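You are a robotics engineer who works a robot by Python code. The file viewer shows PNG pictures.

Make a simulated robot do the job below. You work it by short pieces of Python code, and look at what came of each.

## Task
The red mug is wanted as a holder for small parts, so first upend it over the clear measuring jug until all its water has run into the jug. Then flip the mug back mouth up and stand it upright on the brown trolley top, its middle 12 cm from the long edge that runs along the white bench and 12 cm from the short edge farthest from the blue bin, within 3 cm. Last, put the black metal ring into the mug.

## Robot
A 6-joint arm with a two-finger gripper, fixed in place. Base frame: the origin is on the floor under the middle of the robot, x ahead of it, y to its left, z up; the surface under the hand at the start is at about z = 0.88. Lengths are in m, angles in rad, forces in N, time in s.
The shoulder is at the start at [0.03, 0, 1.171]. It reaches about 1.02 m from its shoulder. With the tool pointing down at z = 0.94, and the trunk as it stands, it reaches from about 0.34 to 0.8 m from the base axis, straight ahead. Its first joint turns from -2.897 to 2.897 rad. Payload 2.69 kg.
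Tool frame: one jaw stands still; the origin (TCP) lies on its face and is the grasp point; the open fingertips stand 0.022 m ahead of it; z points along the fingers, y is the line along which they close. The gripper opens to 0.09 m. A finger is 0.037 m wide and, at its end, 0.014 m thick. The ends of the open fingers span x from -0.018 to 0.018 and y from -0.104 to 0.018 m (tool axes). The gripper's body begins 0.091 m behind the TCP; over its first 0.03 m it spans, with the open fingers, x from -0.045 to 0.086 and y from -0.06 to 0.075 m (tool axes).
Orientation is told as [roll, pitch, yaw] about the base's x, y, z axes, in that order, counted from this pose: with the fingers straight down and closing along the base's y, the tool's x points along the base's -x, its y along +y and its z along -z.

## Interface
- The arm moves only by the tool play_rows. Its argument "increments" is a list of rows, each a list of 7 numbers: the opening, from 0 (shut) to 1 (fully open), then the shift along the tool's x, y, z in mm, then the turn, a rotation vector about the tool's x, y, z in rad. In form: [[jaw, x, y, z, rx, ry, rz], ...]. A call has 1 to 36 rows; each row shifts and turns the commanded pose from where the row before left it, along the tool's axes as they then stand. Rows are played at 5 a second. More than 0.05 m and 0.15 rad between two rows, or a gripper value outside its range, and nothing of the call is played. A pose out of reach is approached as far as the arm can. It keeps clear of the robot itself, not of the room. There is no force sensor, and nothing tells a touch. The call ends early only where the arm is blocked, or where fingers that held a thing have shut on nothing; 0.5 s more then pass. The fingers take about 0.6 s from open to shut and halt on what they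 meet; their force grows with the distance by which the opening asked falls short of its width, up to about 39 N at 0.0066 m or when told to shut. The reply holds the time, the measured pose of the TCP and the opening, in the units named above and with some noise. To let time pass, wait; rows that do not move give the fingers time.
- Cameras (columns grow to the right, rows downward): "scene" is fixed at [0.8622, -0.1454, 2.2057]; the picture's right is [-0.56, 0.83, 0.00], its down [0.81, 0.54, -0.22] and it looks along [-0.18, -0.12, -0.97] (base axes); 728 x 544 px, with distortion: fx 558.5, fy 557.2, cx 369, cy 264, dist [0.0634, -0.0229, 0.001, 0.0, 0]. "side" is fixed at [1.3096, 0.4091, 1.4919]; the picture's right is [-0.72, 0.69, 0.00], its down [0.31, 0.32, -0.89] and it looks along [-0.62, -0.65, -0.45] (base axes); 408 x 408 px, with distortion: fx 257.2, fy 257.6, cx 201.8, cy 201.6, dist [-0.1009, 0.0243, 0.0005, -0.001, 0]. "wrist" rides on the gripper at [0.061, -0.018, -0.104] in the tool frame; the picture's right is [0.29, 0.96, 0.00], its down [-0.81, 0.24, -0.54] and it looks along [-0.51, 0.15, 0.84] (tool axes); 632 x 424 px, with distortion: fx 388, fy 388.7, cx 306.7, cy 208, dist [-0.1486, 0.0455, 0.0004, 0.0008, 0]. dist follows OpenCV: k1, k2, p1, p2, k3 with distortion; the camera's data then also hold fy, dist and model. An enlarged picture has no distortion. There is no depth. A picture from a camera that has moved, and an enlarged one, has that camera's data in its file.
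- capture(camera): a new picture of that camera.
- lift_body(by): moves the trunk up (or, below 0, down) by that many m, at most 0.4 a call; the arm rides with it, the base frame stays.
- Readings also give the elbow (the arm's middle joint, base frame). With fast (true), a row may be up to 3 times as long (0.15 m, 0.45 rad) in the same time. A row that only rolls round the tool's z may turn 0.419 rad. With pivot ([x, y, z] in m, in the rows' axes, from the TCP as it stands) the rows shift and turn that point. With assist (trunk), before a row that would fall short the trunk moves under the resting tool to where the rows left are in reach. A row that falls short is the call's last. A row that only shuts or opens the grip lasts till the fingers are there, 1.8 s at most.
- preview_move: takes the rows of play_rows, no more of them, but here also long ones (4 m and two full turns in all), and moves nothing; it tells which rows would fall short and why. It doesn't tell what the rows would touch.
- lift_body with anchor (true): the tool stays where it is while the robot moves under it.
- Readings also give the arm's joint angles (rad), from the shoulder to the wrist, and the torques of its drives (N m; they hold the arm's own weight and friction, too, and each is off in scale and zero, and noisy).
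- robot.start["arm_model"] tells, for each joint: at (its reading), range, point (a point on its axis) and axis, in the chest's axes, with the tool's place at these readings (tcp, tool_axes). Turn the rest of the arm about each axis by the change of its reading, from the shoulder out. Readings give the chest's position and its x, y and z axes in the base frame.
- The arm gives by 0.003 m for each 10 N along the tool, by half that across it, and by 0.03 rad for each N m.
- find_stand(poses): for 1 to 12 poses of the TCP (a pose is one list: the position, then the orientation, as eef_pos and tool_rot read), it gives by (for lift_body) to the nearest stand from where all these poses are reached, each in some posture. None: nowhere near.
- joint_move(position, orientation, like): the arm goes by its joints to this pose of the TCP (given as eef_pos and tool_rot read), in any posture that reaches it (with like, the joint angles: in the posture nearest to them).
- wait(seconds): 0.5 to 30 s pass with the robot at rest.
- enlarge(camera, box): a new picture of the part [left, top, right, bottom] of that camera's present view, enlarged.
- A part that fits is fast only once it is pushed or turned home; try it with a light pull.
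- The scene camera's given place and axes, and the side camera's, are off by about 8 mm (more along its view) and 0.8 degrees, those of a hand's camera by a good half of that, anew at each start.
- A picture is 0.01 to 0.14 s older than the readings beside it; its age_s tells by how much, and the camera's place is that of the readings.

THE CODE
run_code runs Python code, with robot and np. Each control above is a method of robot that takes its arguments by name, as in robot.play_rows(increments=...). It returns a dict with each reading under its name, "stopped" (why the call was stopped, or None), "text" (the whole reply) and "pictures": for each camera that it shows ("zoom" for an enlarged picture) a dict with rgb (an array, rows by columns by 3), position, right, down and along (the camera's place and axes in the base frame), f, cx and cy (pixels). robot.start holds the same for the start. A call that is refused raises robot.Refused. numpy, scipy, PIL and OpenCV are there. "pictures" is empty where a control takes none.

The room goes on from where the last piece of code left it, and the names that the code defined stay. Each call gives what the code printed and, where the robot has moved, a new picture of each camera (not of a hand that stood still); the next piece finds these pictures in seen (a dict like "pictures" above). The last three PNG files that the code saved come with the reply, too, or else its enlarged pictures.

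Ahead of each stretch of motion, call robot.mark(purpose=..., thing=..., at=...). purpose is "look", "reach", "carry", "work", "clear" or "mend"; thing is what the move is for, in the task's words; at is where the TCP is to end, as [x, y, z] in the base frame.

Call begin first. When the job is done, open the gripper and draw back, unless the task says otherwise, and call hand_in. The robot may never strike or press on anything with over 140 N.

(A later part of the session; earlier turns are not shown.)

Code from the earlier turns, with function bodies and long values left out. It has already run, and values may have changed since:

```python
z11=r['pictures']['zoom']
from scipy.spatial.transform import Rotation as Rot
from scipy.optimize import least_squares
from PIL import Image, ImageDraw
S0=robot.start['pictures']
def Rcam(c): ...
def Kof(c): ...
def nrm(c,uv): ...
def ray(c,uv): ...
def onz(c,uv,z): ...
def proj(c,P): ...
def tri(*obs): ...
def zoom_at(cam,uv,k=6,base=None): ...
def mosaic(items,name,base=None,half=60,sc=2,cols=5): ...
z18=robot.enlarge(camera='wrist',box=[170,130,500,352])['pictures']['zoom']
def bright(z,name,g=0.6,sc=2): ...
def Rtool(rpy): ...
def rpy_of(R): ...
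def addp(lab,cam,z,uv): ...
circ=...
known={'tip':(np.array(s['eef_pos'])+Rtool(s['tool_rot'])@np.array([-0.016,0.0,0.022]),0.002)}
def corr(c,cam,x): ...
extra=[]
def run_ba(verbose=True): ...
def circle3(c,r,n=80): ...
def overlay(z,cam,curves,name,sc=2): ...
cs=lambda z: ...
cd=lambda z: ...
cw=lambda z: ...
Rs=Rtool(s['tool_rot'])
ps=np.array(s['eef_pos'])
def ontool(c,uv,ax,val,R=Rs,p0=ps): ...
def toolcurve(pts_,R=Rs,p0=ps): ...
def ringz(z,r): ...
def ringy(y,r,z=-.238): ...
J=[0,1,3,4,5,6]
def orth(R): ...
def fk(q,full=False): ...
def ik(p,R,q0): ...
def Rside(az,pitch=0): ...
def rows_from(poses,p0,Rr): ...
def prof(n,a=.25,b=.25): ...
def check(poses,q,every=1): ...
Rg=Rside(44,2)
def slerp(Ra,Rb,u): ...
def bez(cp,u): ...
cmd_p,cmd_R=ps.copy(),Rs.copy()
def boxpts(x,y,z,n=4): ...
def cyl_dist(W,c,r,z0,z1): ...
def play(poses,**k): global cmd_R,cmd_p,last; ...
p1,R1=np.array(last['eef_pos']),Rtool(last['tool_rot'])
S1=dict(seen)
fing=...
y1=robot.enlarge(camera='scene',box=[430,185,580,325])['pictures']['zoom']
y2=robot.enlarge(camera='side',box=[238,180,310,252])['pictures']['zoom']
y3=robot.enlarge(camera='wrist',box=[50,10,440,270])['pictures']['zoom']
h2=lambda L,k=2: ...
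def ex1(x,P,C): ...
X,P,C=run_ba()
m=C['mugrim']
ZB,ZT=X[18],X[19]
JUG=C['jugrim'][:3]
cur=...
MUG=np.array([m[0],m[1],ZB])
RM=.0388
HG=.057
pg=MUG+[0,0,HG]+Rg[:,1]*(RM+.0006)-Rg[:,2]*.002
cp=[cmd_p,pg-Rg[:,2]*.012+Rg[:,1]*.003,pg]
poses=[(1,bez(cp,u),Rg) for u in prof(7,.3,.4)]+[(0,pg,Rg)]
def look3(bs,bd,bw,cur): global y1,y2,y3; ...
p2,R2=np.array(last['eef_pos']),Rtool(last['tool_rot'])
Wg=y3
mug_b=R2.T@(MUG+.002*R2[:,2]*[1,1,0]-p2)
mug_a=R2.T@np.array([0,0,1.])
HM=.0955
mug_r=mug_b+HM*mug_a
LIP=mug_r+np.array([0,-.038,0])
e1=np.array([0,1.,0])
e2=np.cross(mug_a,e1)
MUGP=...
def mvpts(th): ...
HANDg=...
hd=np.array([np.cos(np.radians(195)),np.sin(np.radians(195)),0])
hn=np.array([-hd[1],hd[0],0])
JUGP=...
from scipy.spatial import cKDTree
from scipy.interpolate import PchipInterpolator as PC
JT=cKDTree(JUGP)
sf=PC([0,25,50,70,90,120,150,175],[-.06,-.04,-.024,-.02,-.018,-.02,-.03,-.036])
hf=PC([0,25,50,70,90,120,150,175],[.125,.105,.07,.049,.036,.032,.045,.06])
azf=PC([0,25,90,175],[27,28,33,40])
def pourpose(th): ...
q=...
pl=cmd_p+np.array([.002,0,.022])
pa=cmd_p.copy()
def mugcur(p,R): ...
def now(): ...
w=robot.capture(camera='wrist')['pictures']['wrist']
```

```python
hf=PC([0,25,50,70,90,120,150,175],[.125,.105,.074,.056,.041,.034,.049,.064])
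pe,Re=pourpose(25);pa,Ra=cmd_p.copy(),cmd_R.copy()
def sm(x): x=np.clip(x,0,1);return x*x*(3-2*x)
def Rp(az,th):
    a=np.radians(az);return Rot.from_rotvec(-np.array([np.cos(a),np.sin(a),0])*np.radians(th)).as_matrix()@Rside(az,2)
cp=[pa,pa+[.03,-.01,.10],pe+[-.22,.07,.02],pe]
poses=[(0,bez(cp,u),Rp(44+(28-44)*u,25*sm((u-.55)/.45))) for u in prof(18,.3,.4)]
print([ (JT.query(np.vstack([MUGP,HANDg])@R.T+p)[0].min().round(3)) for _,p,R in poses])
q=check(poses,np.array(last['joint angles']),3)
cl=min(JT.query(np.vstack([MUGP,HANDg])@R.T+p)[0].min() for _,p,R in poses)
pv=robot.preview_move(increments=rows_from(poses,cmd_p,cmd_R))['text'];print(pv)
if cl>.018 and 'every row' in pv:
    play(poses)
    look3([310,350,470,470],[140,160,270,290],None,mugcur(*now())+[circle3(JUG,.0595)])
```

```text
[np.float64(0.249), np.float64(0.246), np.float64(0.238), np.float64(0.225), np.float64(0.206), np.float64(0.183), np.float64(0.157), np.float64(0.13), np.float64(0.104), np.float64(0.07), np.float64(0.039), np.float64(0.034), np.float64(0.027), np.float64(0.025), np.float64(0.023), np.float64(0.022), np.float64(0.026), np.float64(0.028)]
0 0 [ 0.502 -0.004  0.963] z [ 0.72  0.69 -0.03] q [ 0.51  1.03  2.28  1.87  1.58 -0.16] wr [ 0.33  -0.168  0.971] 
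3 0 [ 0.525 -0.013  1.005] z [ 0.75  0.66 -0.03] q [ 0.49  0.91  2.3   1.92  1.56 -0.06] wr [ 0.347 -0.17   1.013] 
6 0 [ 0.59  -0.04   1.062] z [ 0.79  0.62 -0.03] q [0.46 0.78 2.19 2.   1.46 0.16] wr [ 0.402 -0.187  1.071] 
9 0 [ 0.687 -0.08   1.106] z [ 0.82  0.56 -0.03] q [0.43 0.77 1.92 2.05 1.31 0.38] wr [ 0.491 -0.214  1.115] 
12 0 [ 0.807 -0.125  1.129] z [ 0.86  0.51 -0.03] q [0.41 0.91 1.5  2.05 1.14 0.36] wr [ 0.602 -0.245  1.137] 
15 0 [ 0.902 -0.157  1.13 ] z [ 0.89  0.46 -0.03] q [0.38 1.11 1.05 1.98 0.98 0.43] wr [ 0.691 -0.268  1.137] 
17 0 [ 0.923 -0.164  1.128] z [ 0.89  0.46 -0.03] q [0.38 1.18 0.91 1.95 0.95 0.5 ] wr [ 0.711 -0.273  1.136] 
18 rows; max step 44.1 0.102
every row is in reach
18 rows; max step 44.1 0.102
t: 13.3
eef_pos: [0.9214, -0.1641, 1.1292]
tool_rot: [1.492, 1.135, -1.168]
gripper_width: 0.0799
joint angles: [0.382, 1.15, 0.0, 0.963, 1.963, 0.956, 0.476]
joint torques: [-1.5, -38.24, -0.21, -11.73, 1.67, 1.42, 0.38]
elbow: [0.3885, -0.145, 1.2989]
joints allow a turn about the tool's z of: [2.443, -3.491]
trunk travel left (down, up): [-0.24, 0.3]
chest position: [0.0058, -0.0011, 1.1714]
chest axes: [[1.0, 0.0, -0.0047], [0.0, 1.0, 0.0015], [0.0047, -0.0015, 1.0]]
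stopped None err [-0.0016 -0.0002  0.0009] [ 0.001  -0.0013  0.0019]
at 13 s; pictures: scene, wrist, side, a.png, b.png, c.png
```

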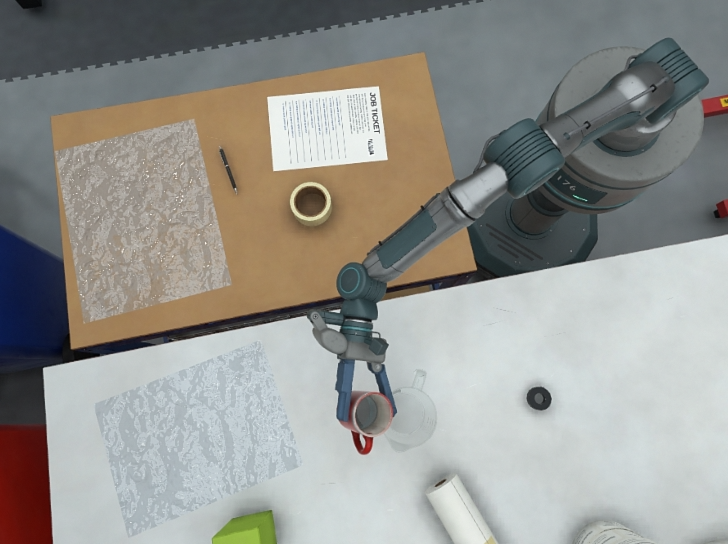

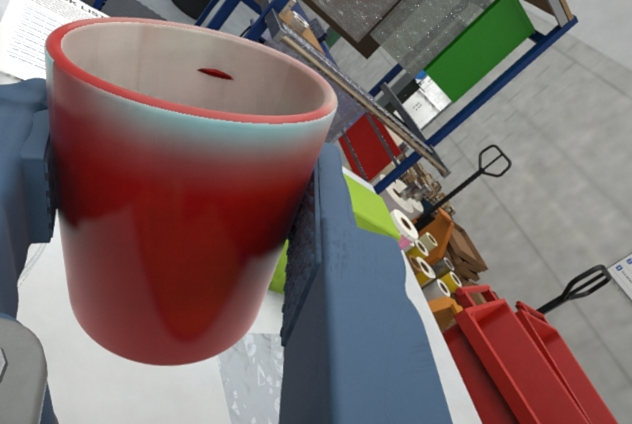

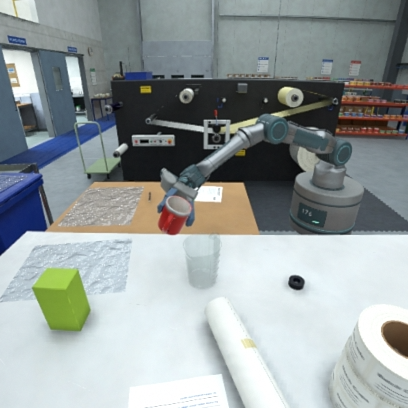

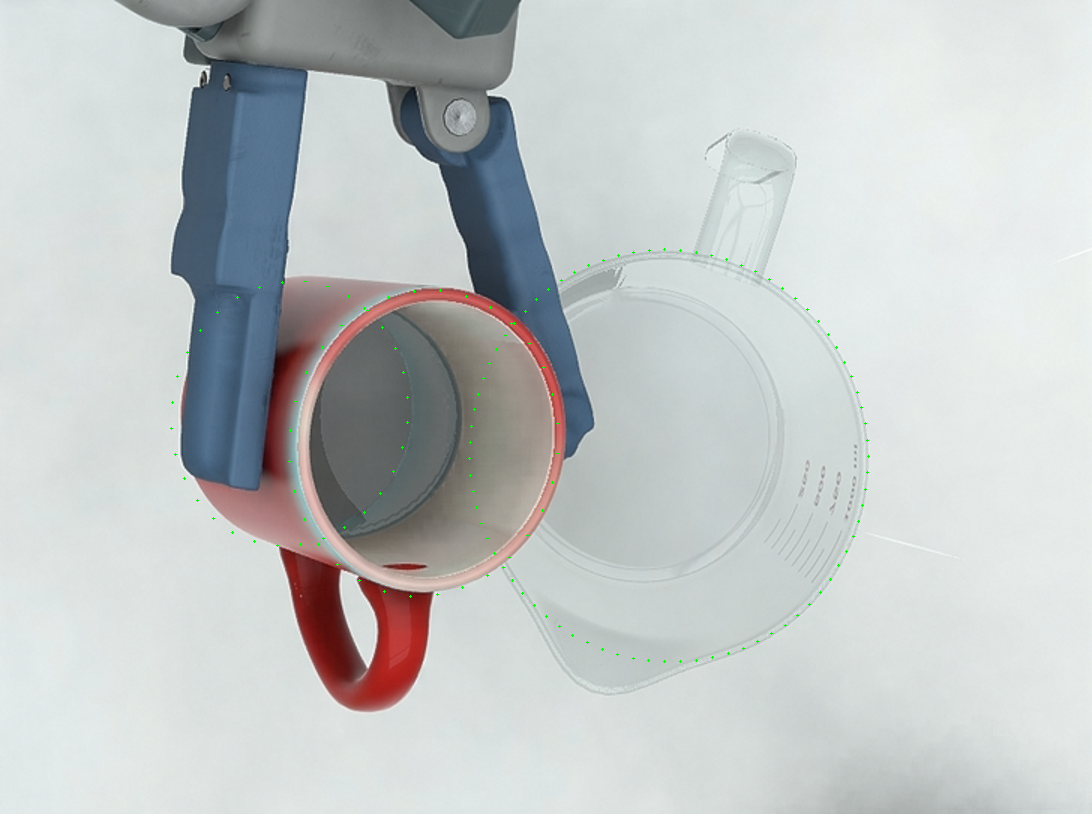

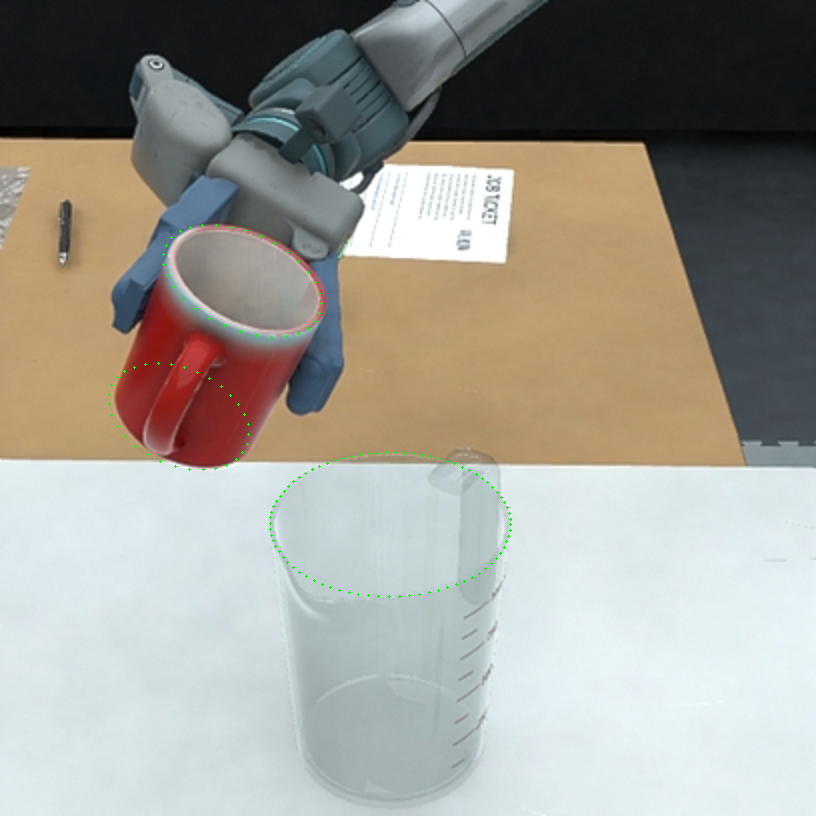

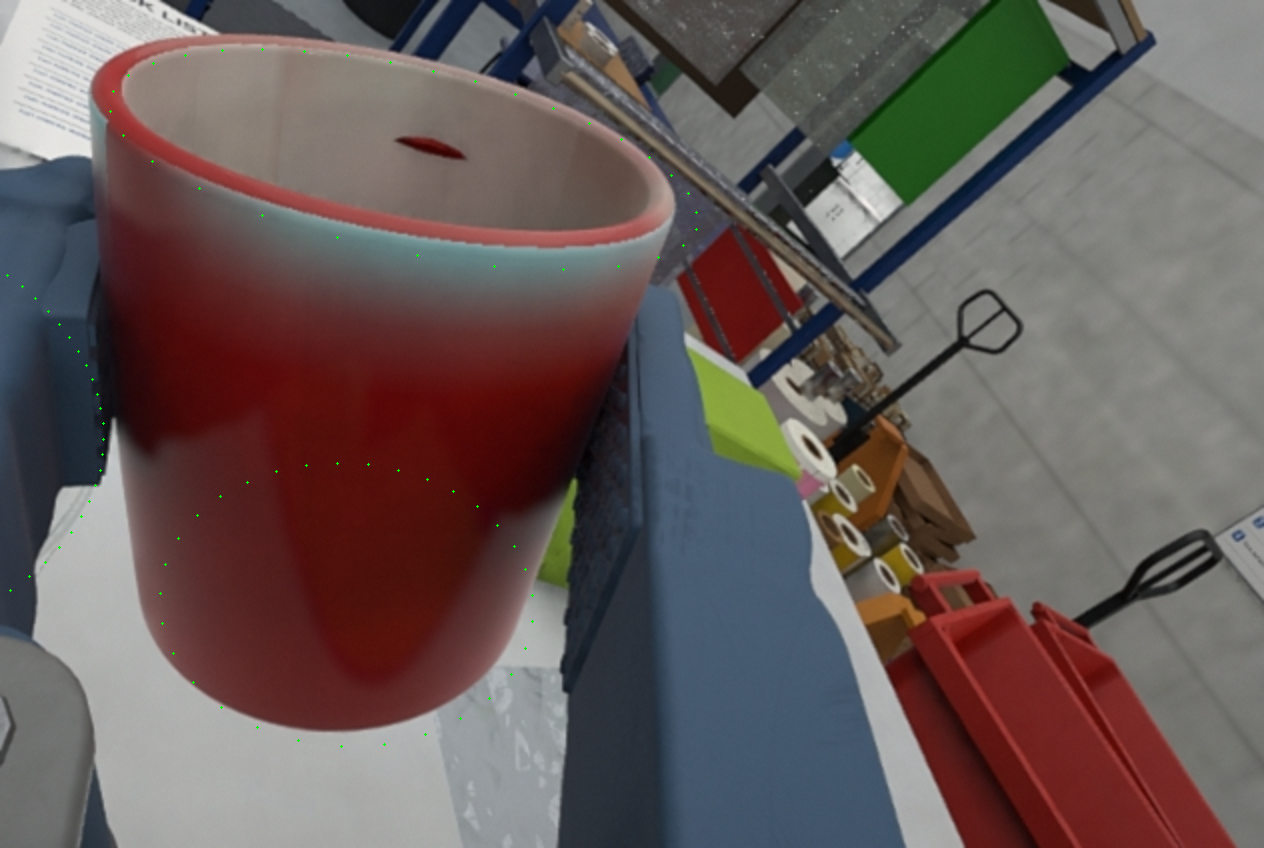

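```python
steps=[2.5,5.5,7,7,6,5,4,3.3,3,3,3,3,3,3,3,3,3,3.2,3.8,4.7,6,7,7.8,8,8,8,8,7.5,6,3.5,1.2]
ths=25+np.cumsum(steps);ths=25+(ths-25)*150/(ths[-1]-25);print(ths.round(1))
poses=[(0,*pourpose(t_)) for t_ in ths]
cl=[JT.query(np.vstack([MUGP,HANDg])@R.T+p)[0].min().round(3) for _,p,R in poses];print(min(cl))
pv=robot.preview_move(increments=rows_from(poses,cmd_p,cmd_R))['text'];print(pv)
if min(cl)>.011 and 'every row' in pv:
    robot.mark(purpose='work',thing='red mug, upended over the clear measuring jug',at=poses[-1][1].tolist())
    play(poses)
    look3([330,350,490,470],[140,165,270,295],None,[])
```

```text
[ 27.5  33.   40.   47.   53.   58.   62.   65.3  68.3  71.3  74.3  77.3
  80.3  83.3  86.3  89.3  92.3  95.5  99.3 104.  110.  117.  124.8 132.8
 140.8 148.8 156.8 164.3 170.3 173.8 175. ]
0.013
31 rows; max step 10.3 0.14
every row is in reach
31 rows; max step 10.3 0.14
t: 20.0
eef_pos: [0.8399, -0.0276, 1.1348]
tool_rot: [1.954, -1.476, -1.257]
gripper_width: 0.0799
joint angles: [0.281, 0.969, 0.0, 1.395, 2.047, 1.196, -2.382]
joint torques: [-1.58, -34.37, -0.35, -10.51, 1.12, 1.74, 0.16]
elbow: [0.3744, -0.0992, 1.3671]
joints allow a turn about the tool's z of: [5.236, -0.524]
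trunk travel left (down, up): [-0.24, 0.3]
chest position: [0.0054, -0.0016, 1.1716]
chest axes: [[1.0, 0.0, -0.0043], [0.0, 1.0, 0.0009], [0.0043, -0.0009, 1.0]]
stopped None err [-0.0015 -0.0011  0.001 ] [-0.0004 -0.0006  0.0007]
at 20 s; pictures: scene, wrist, side, a.png, b.png, c.png
```

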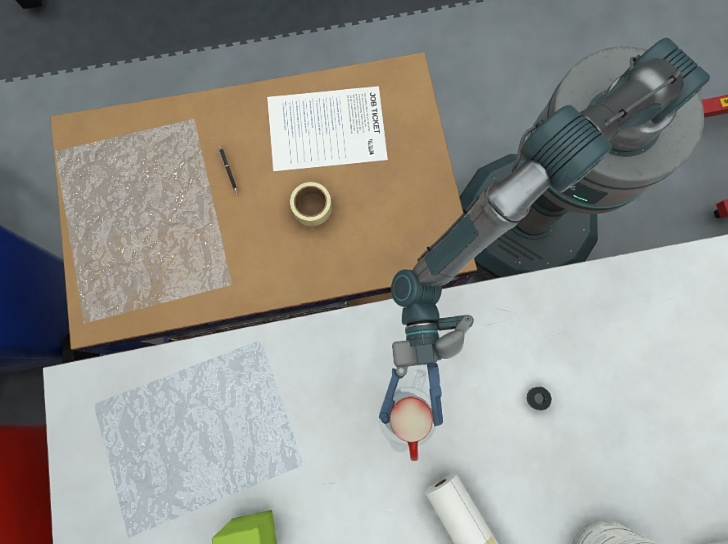

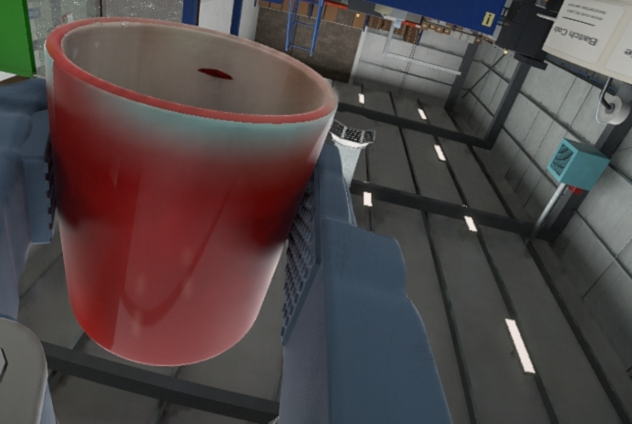

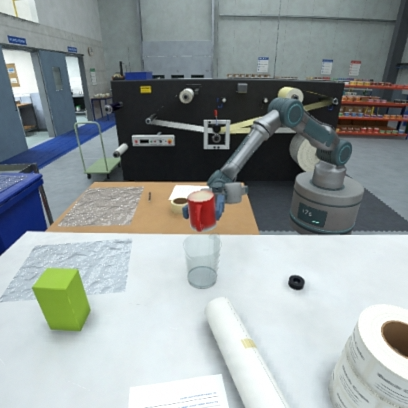

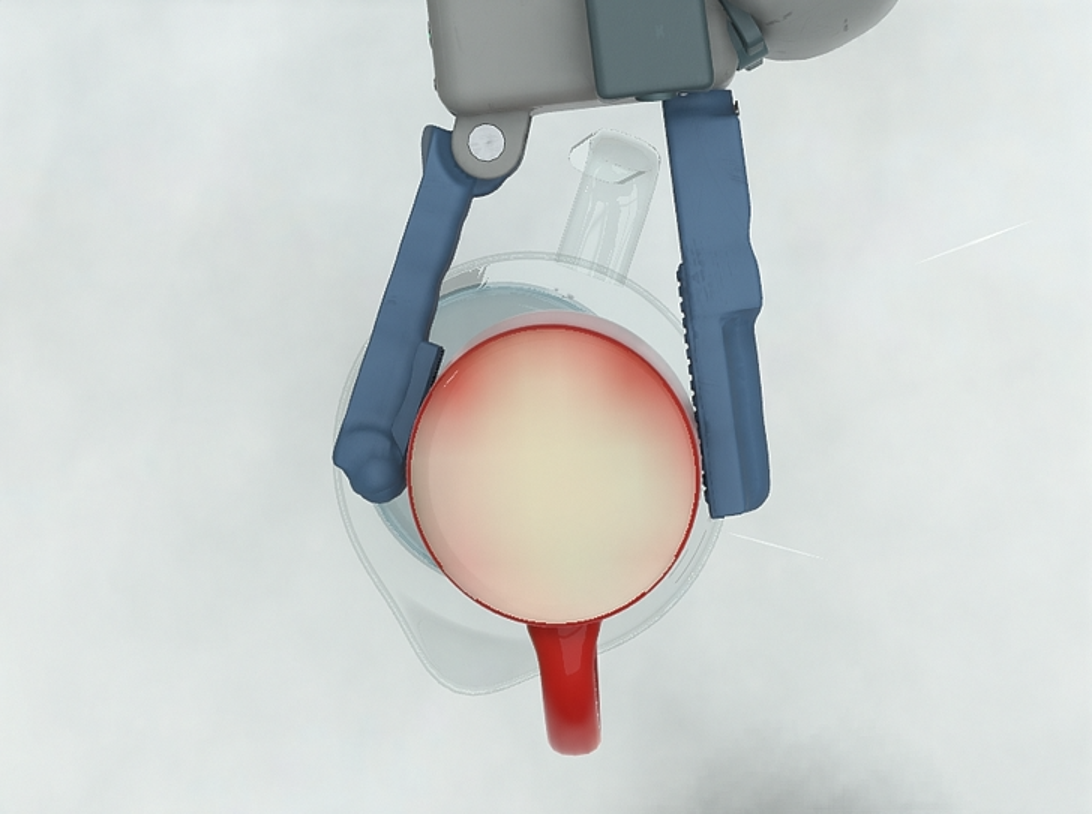

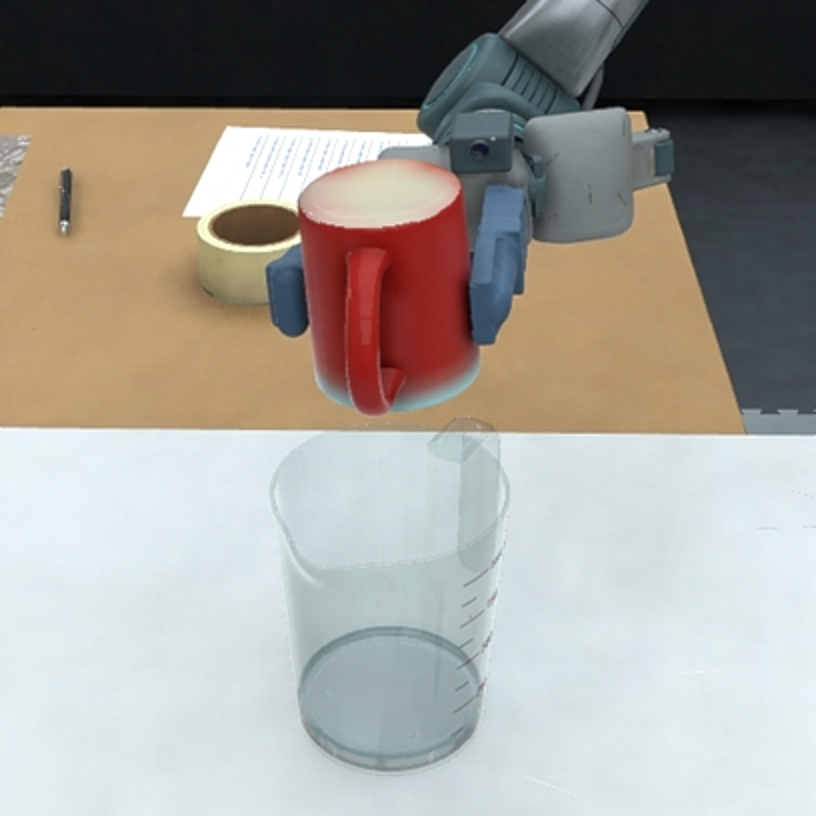

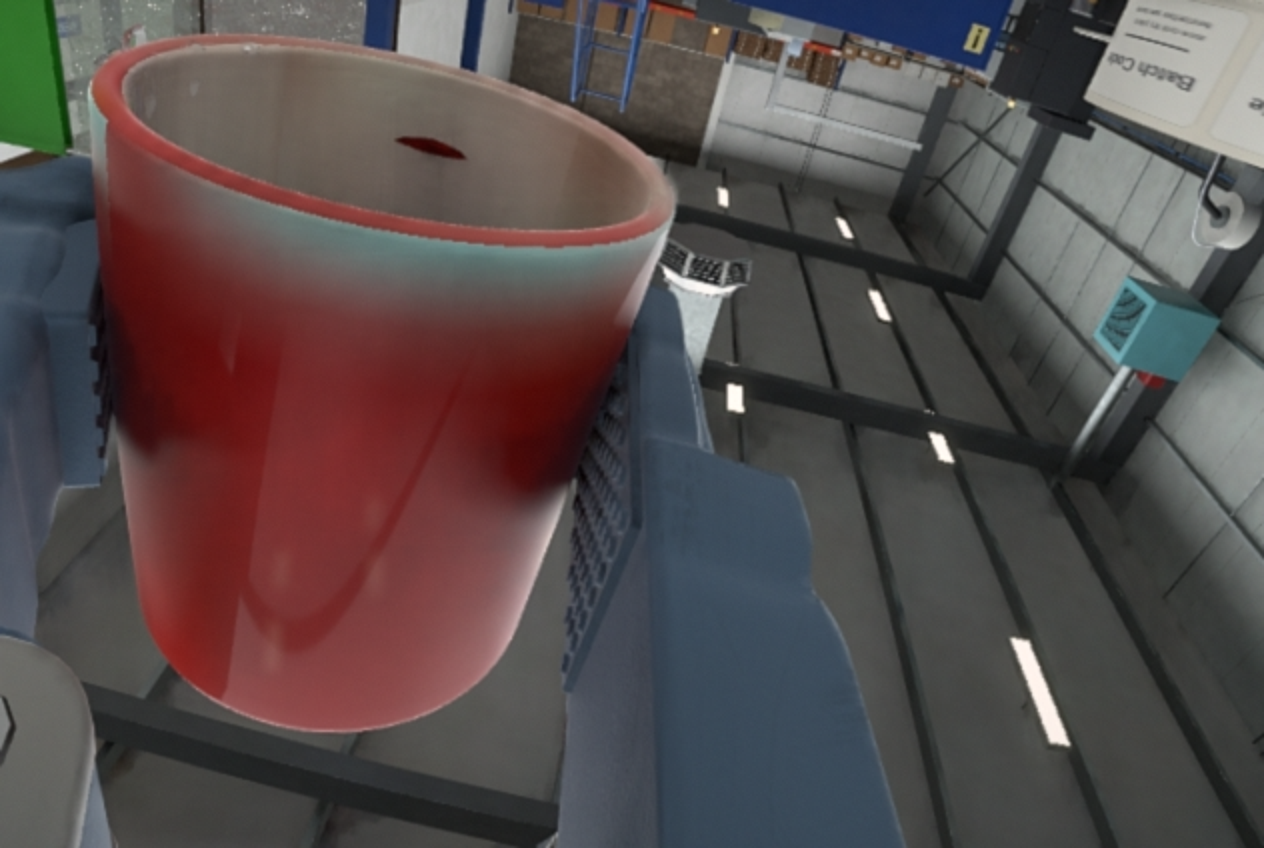

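```python
last=robot.wait(seconds=1.0)
c0=onz(cs(z11),(503,309),ZT); c1=onz(cs(S0['scene']),(71,348),ZT); c2=P['tf']
ul=(c1-c0)/np.linalg.norm(c1-c0); us=(c2-c0)/np.linalg.norm(c2-c0); TGT=c0+.12*ul+.12*us; print(c0,ul,us,'target',TGT)
# mug pose in the hand from the wrist picture at the grasp
cg=cw(Wg)
rimp=h2([(91,88),(130,50),(240,34),(400,53),(540,95),(630,140),(675,202),(620,240),(520,246),(400,230),(260,200),(150,150)])
side=h2([(100,260),(118,430),(136,580),(648,290),(590,440),(530,595)])
bot=h2([(160,660),(220,705),(330,730),(440,710),(495,665)])
def rt(uv):
    p,d=ray(cg,uv);return R2.T@(p-p2),R2.T@d
def f(x):
    c=x[:3];a=np.array([1,x[3],x[4]]);a/=np.linalg.norm(a);r=[]
    for L,h,rr in((rimp,0,.0396),(bot,-.0915,.0365)):
        for uv in L:
            p,d=rt(uv);cc=c+h*a;Q=p+d*((cc-p)@a)/(d@a);r.append(np.linalg.norm(Q-cc)-rr)
    for uv in side:
        p,d=rt(uv);n=np.cross(d,a);n/=np.linalg.norm(n);sol=np.linalg.lstsq(np.c_[d,-a],c-p,rcond=None)[0];r.append(2*(abs((c-p)@n)-(.0396+sol[1]*x[5])))
    return r
so=least_squares(f,[*mug_r,0,0,.025]);print(so.x.round(4),np.round(np.array(so.fun)*1000,1),mug_r,mug_a)
z=robot.enlarge(camera='side',box=[140,190,270,320])
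```

```text
[ 0.48005943 -0.08604866  0.84971365] [ 0.70564679 -0.70856376  0.        ] [-7.06582223e-01 -7.07630914e-01 -2.30306745e-04] target [ 0.47994718 -0.25599203  0.84968601]
[ 0.0367 -0.0395  0.003   0.0026 -0.0275  0.0246] [-0.5 -1.1 -0.1  0.3  0.1  0.2 -0.8 -0.3  0.1 -0.3  0.6 -0.2  1.3  0.3
 -0.5  0.3  0.3 -0.3 -0.4  0.4 -0.  -0.  -0.1] [ 0.03799042 -0.038119    0.00363526] [ 0.99946225  0.00245698 -0.03269827]
at 21 s; pictures: scene, wrist, side, 069_zoom.png
```

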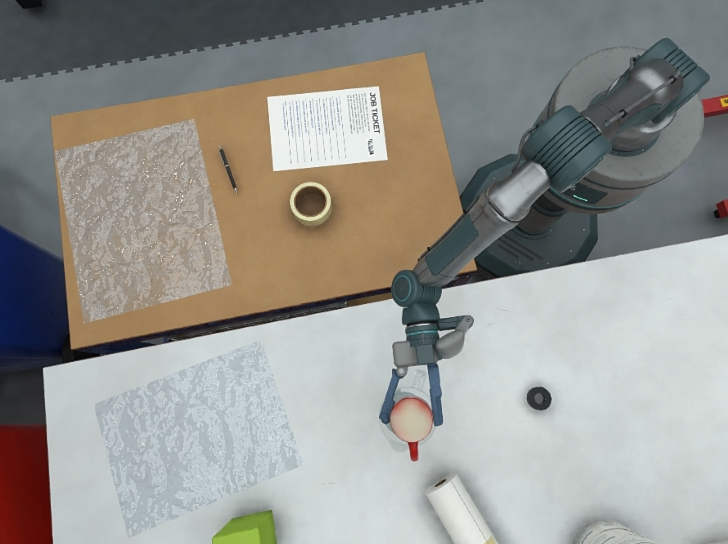

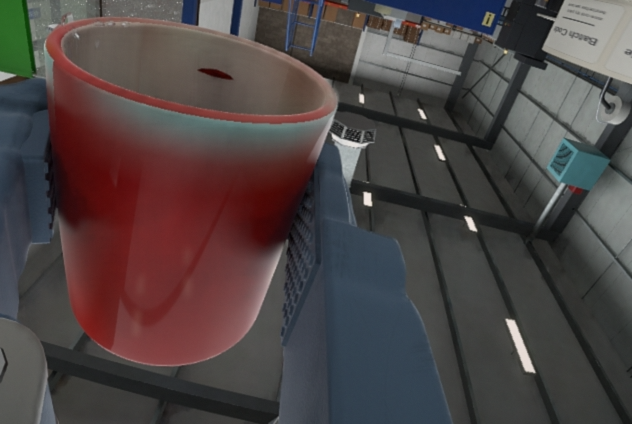

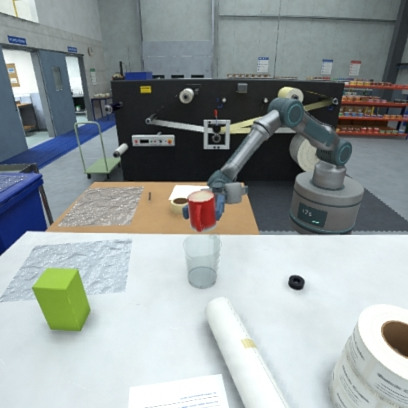

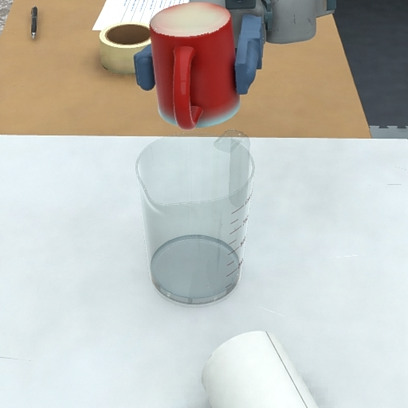

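```python
mug_b=mug_b+[0,-.0014,-.0006];mug_r=mug_r+[0,-.0014,-.0006];MUGP=MUGP+[0,-.0014,-.0006]
AZP=15;Rpl=Rside(AZP,2);ppl=np.r_[TGT[:2],ZT]-Rpl@mug_b;print(ppl)
G=np.array([0,-.0395,.004]);ga=cmd_p+cmd_R@G;ge=ppl+Rpl@G+[0,0,.012]
N=32
uth=np.r_[prof(25,.14,.2),np.ones(N-25)];up=np.r_[np.zeros(5),prof(N-5,.45,.45)]
cp=[ga,ga+[-.18,-.14,.02],ge+[0,0,.2],ge]
poses=[]
for a,b in zip(uth,up):
    R=Rp(40+(AZP-40)*a,175*(1-a));poses.append((0,bez(cp,b)-R@G,R))
TAPE=tri((cs(S0['scene']),(310.5,201)),(cd(S0['side']),(180,201)))[0]
ALL=np.vstack([MUGP,HANDg])
cj=[float(JT.query(ALL@R.T+p)[0].min().round(3)) for _,p,R in poses];print('jug',cj)
ct=min(cyl_dist(ALL@R.T+p,TAPE,.055,ZT,.905) for _,p,R in poses);print('tape',ct)
print('low',[float((ALL@R.T+p)[:,2].min().round(3)) for _,p,R in poses])
q=check(poses,np.array(last['joint angles']),3)
pv=robot.preview_move(increments=rows_from(poses,cmd_p,cmd_R))['text'];print(pv)
if min(cj)>.012 and ct>.03 and 'every row' in pv:
    robot.mark(purpose='carry',thing='red mug, mouth up onto the brown trolley top',at=ppl.tolist())
    play(poses)
    look3([355,170,495,275],[190,160,270,240],None,mugcur(*now())+[circle3(TGT,.036)])
```

```text
[ 0.48622862 -0.29546492  0.90735178]
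jug [0.019, 0.02, 0.021, 0.025, 0.032, 0.042, 0.055, 0.053, 0.048, 0.044, 0.047, 0.05, 0.064, 0.086, 0.111, 0.12, 0.132, 0.147, 0.164, 0.182, 0.199, 0.216, 0.231, 0.243, 0.253, 0.26, 0.264, 0.267, 0.269, 0.271, 0.272, 0.272]
tape 0.14149470227052377
low [1.04, 1.041, 1.044, 1.049, 1.056, 1.064, 1.072, 1.07, 1.069, 1.07, 1.071, 1.073, 1.071, 1.069, 1.067, 1.064, 1.054, 1.044, 1.033, 1.022, 1.01, 0.996, 0.982, 0.965, 0.946, 0.927, 0.91, 0.893, 0.88, 0.87, 0.864, 0.862]
0 0 [ 0.842 -0.026  1.135] z [0.77 0.64 0.03] q [ 0.28  0.98  1.37  2.05  1.18 -2.34] wr [ 0.658 -0.178  1.127] 
3 0 [ 0.845 -0.028  1.148] z [0.81 0.59 0.03] q [ 0.26  0.94  1.41  2.11  1.13 -2.02] wr [ 0.653 -0.168  1.141] 
6 0 [ 0.845 -0.041  1.162] z [0.85 0.53 0.02] q [ 0.27  0.9   1.45  2.16  1.08 -1.63] wr [ 0.643 -0.167  1.157] 
9 0 [ 0.814 -0.081  1.172] z [0.88 0.47 0.01] q [ 0.33  0.82  1.58  2.18  1.09 -1.25] wr [ 0.604 -0.193  1.17 ] 
12 0 [ 0.755 -0.138  1.174] z [ 0.91  0.42 -0.01] q [ 0.44  0.73  1.75  2.16  1.16 -0.88] wr [ 0.538 -0.238  1.176] 
15 0 [ 0.678 -0.197  1.16 ] z [ 0.93  0.37 -0.02] q [ 0.59  0.67  1.92  2.1   1.25 -0.53] wr [ 0.457 -0.285  1.164] 
18 0 [ 0.603 -0.245  1.124] z [ 0.95  0.32 -0.03] q [ 0.75  0.69  2.04  2.02  1.35 -0.22] wr [ 0.377 -0.321  1.131] 
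21 0 [ 0.54  -0.276  1.067] z [ 0.96  0.28 -0.03] q [0.88 0.79 2.11 1.96 1.44 0.04] wr [ 0.312 -0.343  1.075] 
24 0 [ 0.502 -0.29   1.004] z [ 0.97  0.26 -0.03] q [0.97 0.93 2.1  1.91 1.5  0.1 ] wr [ 0.272 -0.352  1.012] 
27 0 [ 0.488 -0.295  0.951] z [ 0.97  0.26 -0.03] q [1.   1.06 2.05 1.88 1.53 0.03] wr [ 0.258 -0.356  0.959] 
30 0 [ 0.486 -0.295  0.921] z [ 0.97  0.26 -0.03] q [ 1.    1.14  2.01  1.88  1.54 -0.  ] wr [ 0.256 -0.357  0.93 ] 
31 0 [ 0.486 -0.295  0.919] z [ 0.97  0.26 -0.03] q [ 1.    1.14  2.    1.88  1.54 -0.  ] wr [ 0.256 -0.357  0.928] 
32 rows; max step 33.2 0.141
every row is in reach
32 rows; max step 33.2 0.141
t: 27.8
eef_pos: [0.486, -0.2959, 0.9192]
tool_rot: [-0.011, 1.532, -2.888]
gripper_width: 0.0799
joint angles: [1.009, 1.14, 0.0, 2.012, 1.869, 1.539, -0.014]
joint torques: [-1.61, -28.25, -0.36, -0.85, -0.05, 2.19, 0.46]
elbow: [0.2358, -0.3261, 1.3053]
joints allow a turn about the tool's z of: [2.967, -2.967]
trunk travel left (down, up): [-0.24, 0.3]
chest position: [0.0028, -0.0024, 1.1713]
chest axes: [[1.0, 0.0, -0.0024], [0.0, 1.0, 0.0026], [0.0024, -0.0026, 1.0]]
stopped None err [-0.0002 -0.0004 -0.0002] [ 0.0028 -0.0039  0.0003]
at 28 s; pictures: scene, wrist, side, a.png, b.png, c.png
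```

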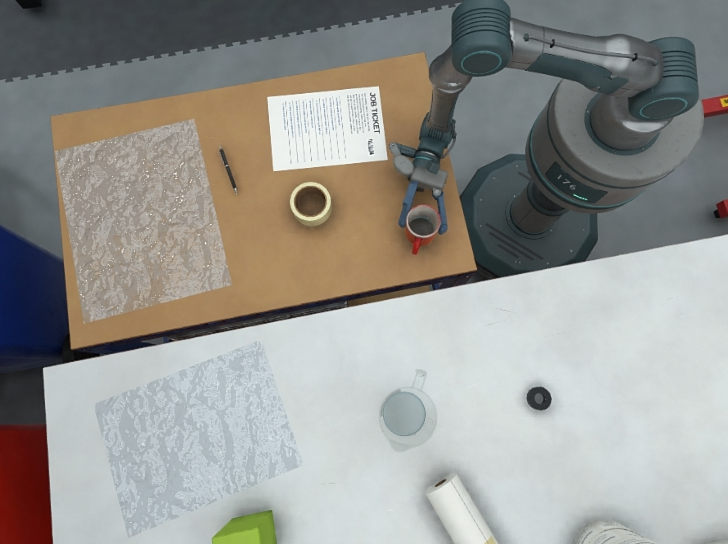

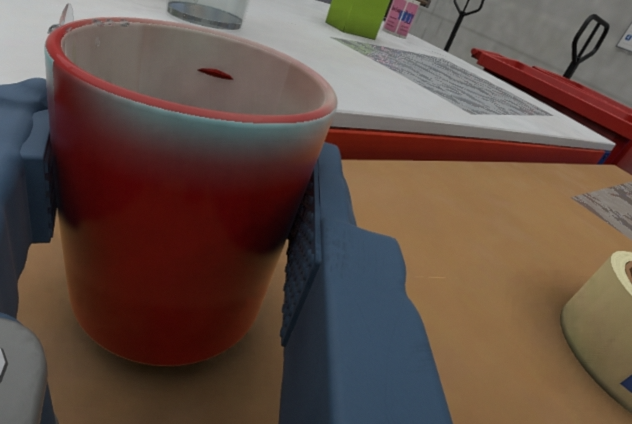

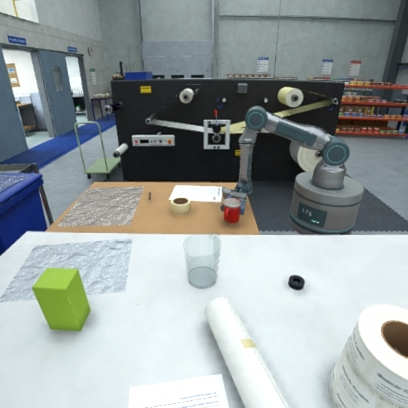

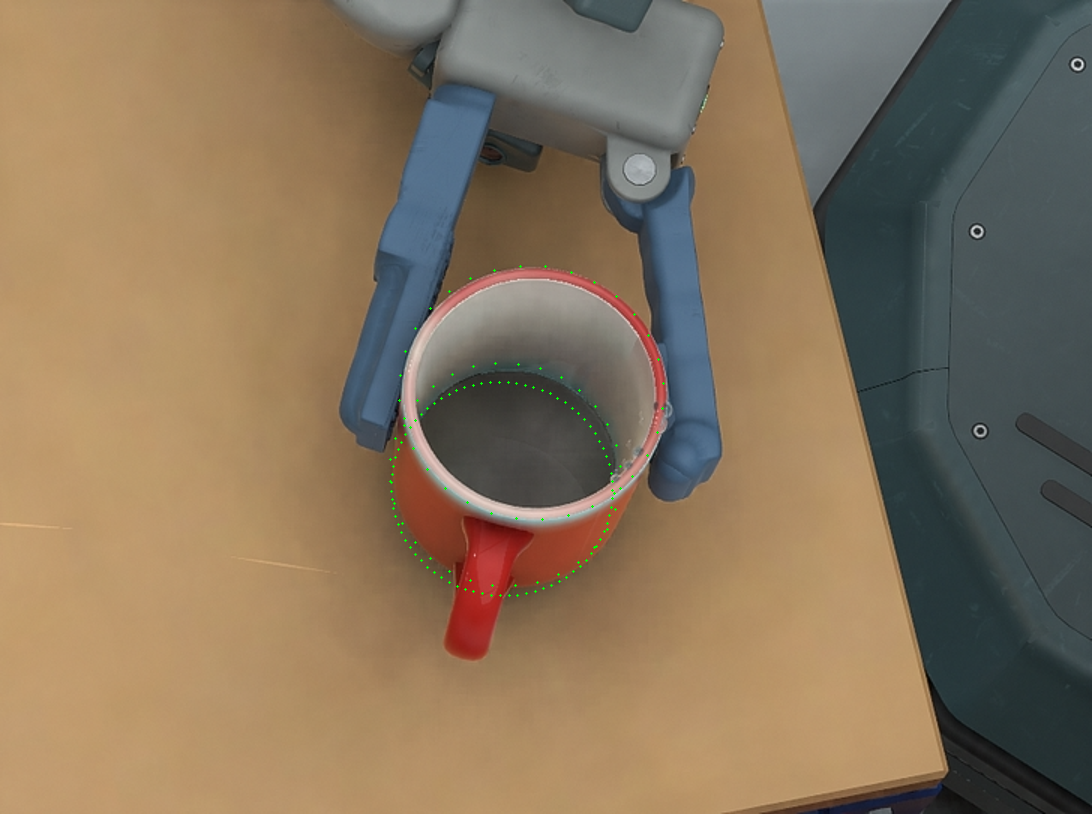

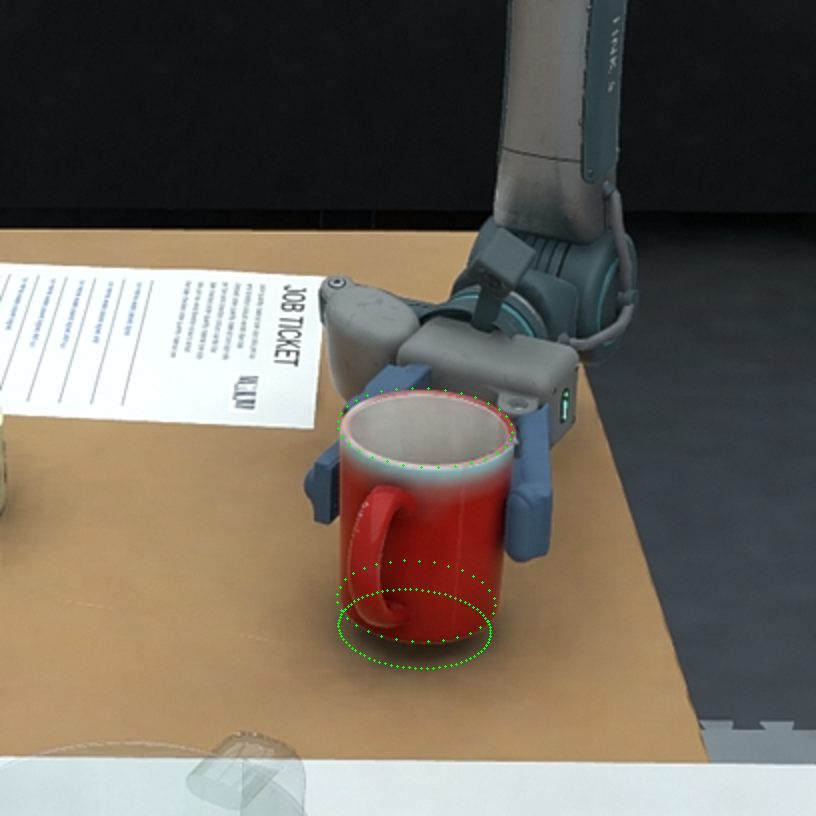

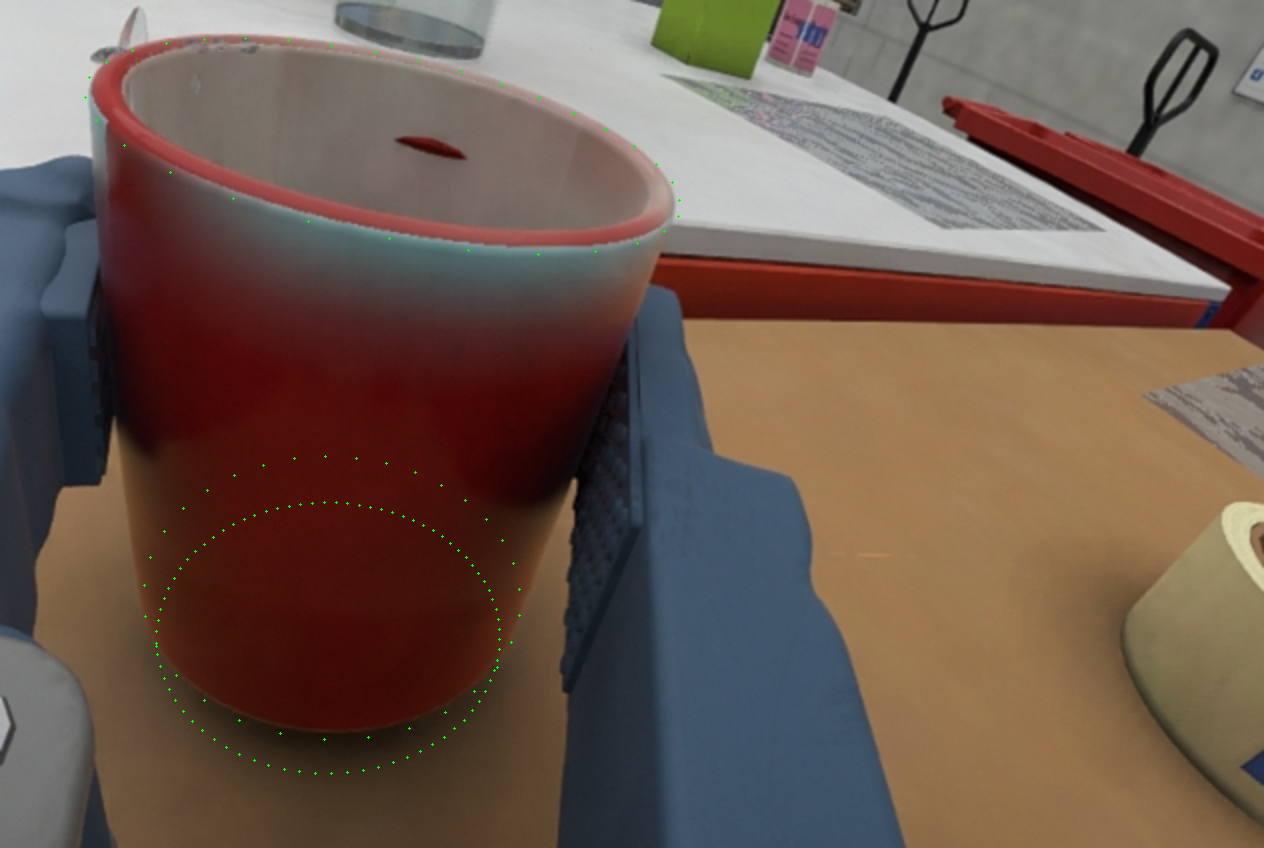

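```python
pa=cmd_p.copy();pd=ppl-[0,0,.0012];tq0=np.array(last['joint torques'])
play([(0,pa+(pd-pa)*u,Rpl) for u in prof(4,.3,.7)])
dt=np.array(last['joint torques'])-tq0;print(dt.round(2))
if dt[5]<-.5:
    robot.mark(purpose='clear',thing='red mug',at=(pd+[0,0,.09]).tolist())
    play([(1,pd,Rpl)])
look3([355,170,495,275],[190,160,270,240],None,[circle3(TGT+[0,0,.0945],.0396),circle3(TGT+[0,0,.003],.036)])
```

```text
4 rows; max step 5.0 0.0
t: 28.7
eef_pos: [0.4851, -0.2972, 0.9075]
tool_rot: [-0.047, 1.539, -2.923]
gripper_width: 0.0798
joint angles: [1.011, 1.171, 0.0, 1.99, 1.868, 1.546, -0.021]
joint torques: [-0.21, -24.93, -0.41, -0.86, 0.19, 0.78, 0.39]
elbow: [0.2374, -0.3309, 1.293]
joints allow a turn about the tool's z of: [2.967, -2.967]
trunk travel left (down, up): [-0.24, 0.3]
chest position: [0.0024, -0.0022, 1.1714]
chest axes: [[1.0, 0.0, -0.0021], [0.0, 1.0, 0.0024], [0.0021, -0.0024, 1.0]]
stopped None err [-0.0011 -0.0017  0.0013] [0.0038 0.0031 0.0014]
[ 1.4   3.32 -0.05 -0.01  0.24 -1.41 -0.07]
1 rows; max step 0.0 0.0
t: 29.5
eef_pos: [0.4857, -0.2967, 0.9044]
tool_rot: [-0.132, 1.54, -3.007]
gripper_width: 0.0899
joint angles: [1.011, 1.178, 0.0, 1.986, 1.868, 1.548, -0.021]
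joint torques: [-1.4, -26.32, -0.26, -0.17, -0.05, 1.55, 0.26]
elbow: [0.2366, -0.3276, 1.2865]
joints allow a turn about the tool's z of: [2.967, -2.967]
trunk travel left (down, up): [-0.24, 0.3]
chest position: [0.0025, -0.0023, 1.1713]
chest axes: [[1.0, 0.0, -0.0022], [0.0, 1.0, 0.0025], [0.0022, -0.0025, 1.0]]
stopped None err [-0.0005 -0.0012 -0.0018] [0.0049 0.0044 0.0039]
at 29 s; pictures: scene, wrist, side, a.png, b.png, c.png
```

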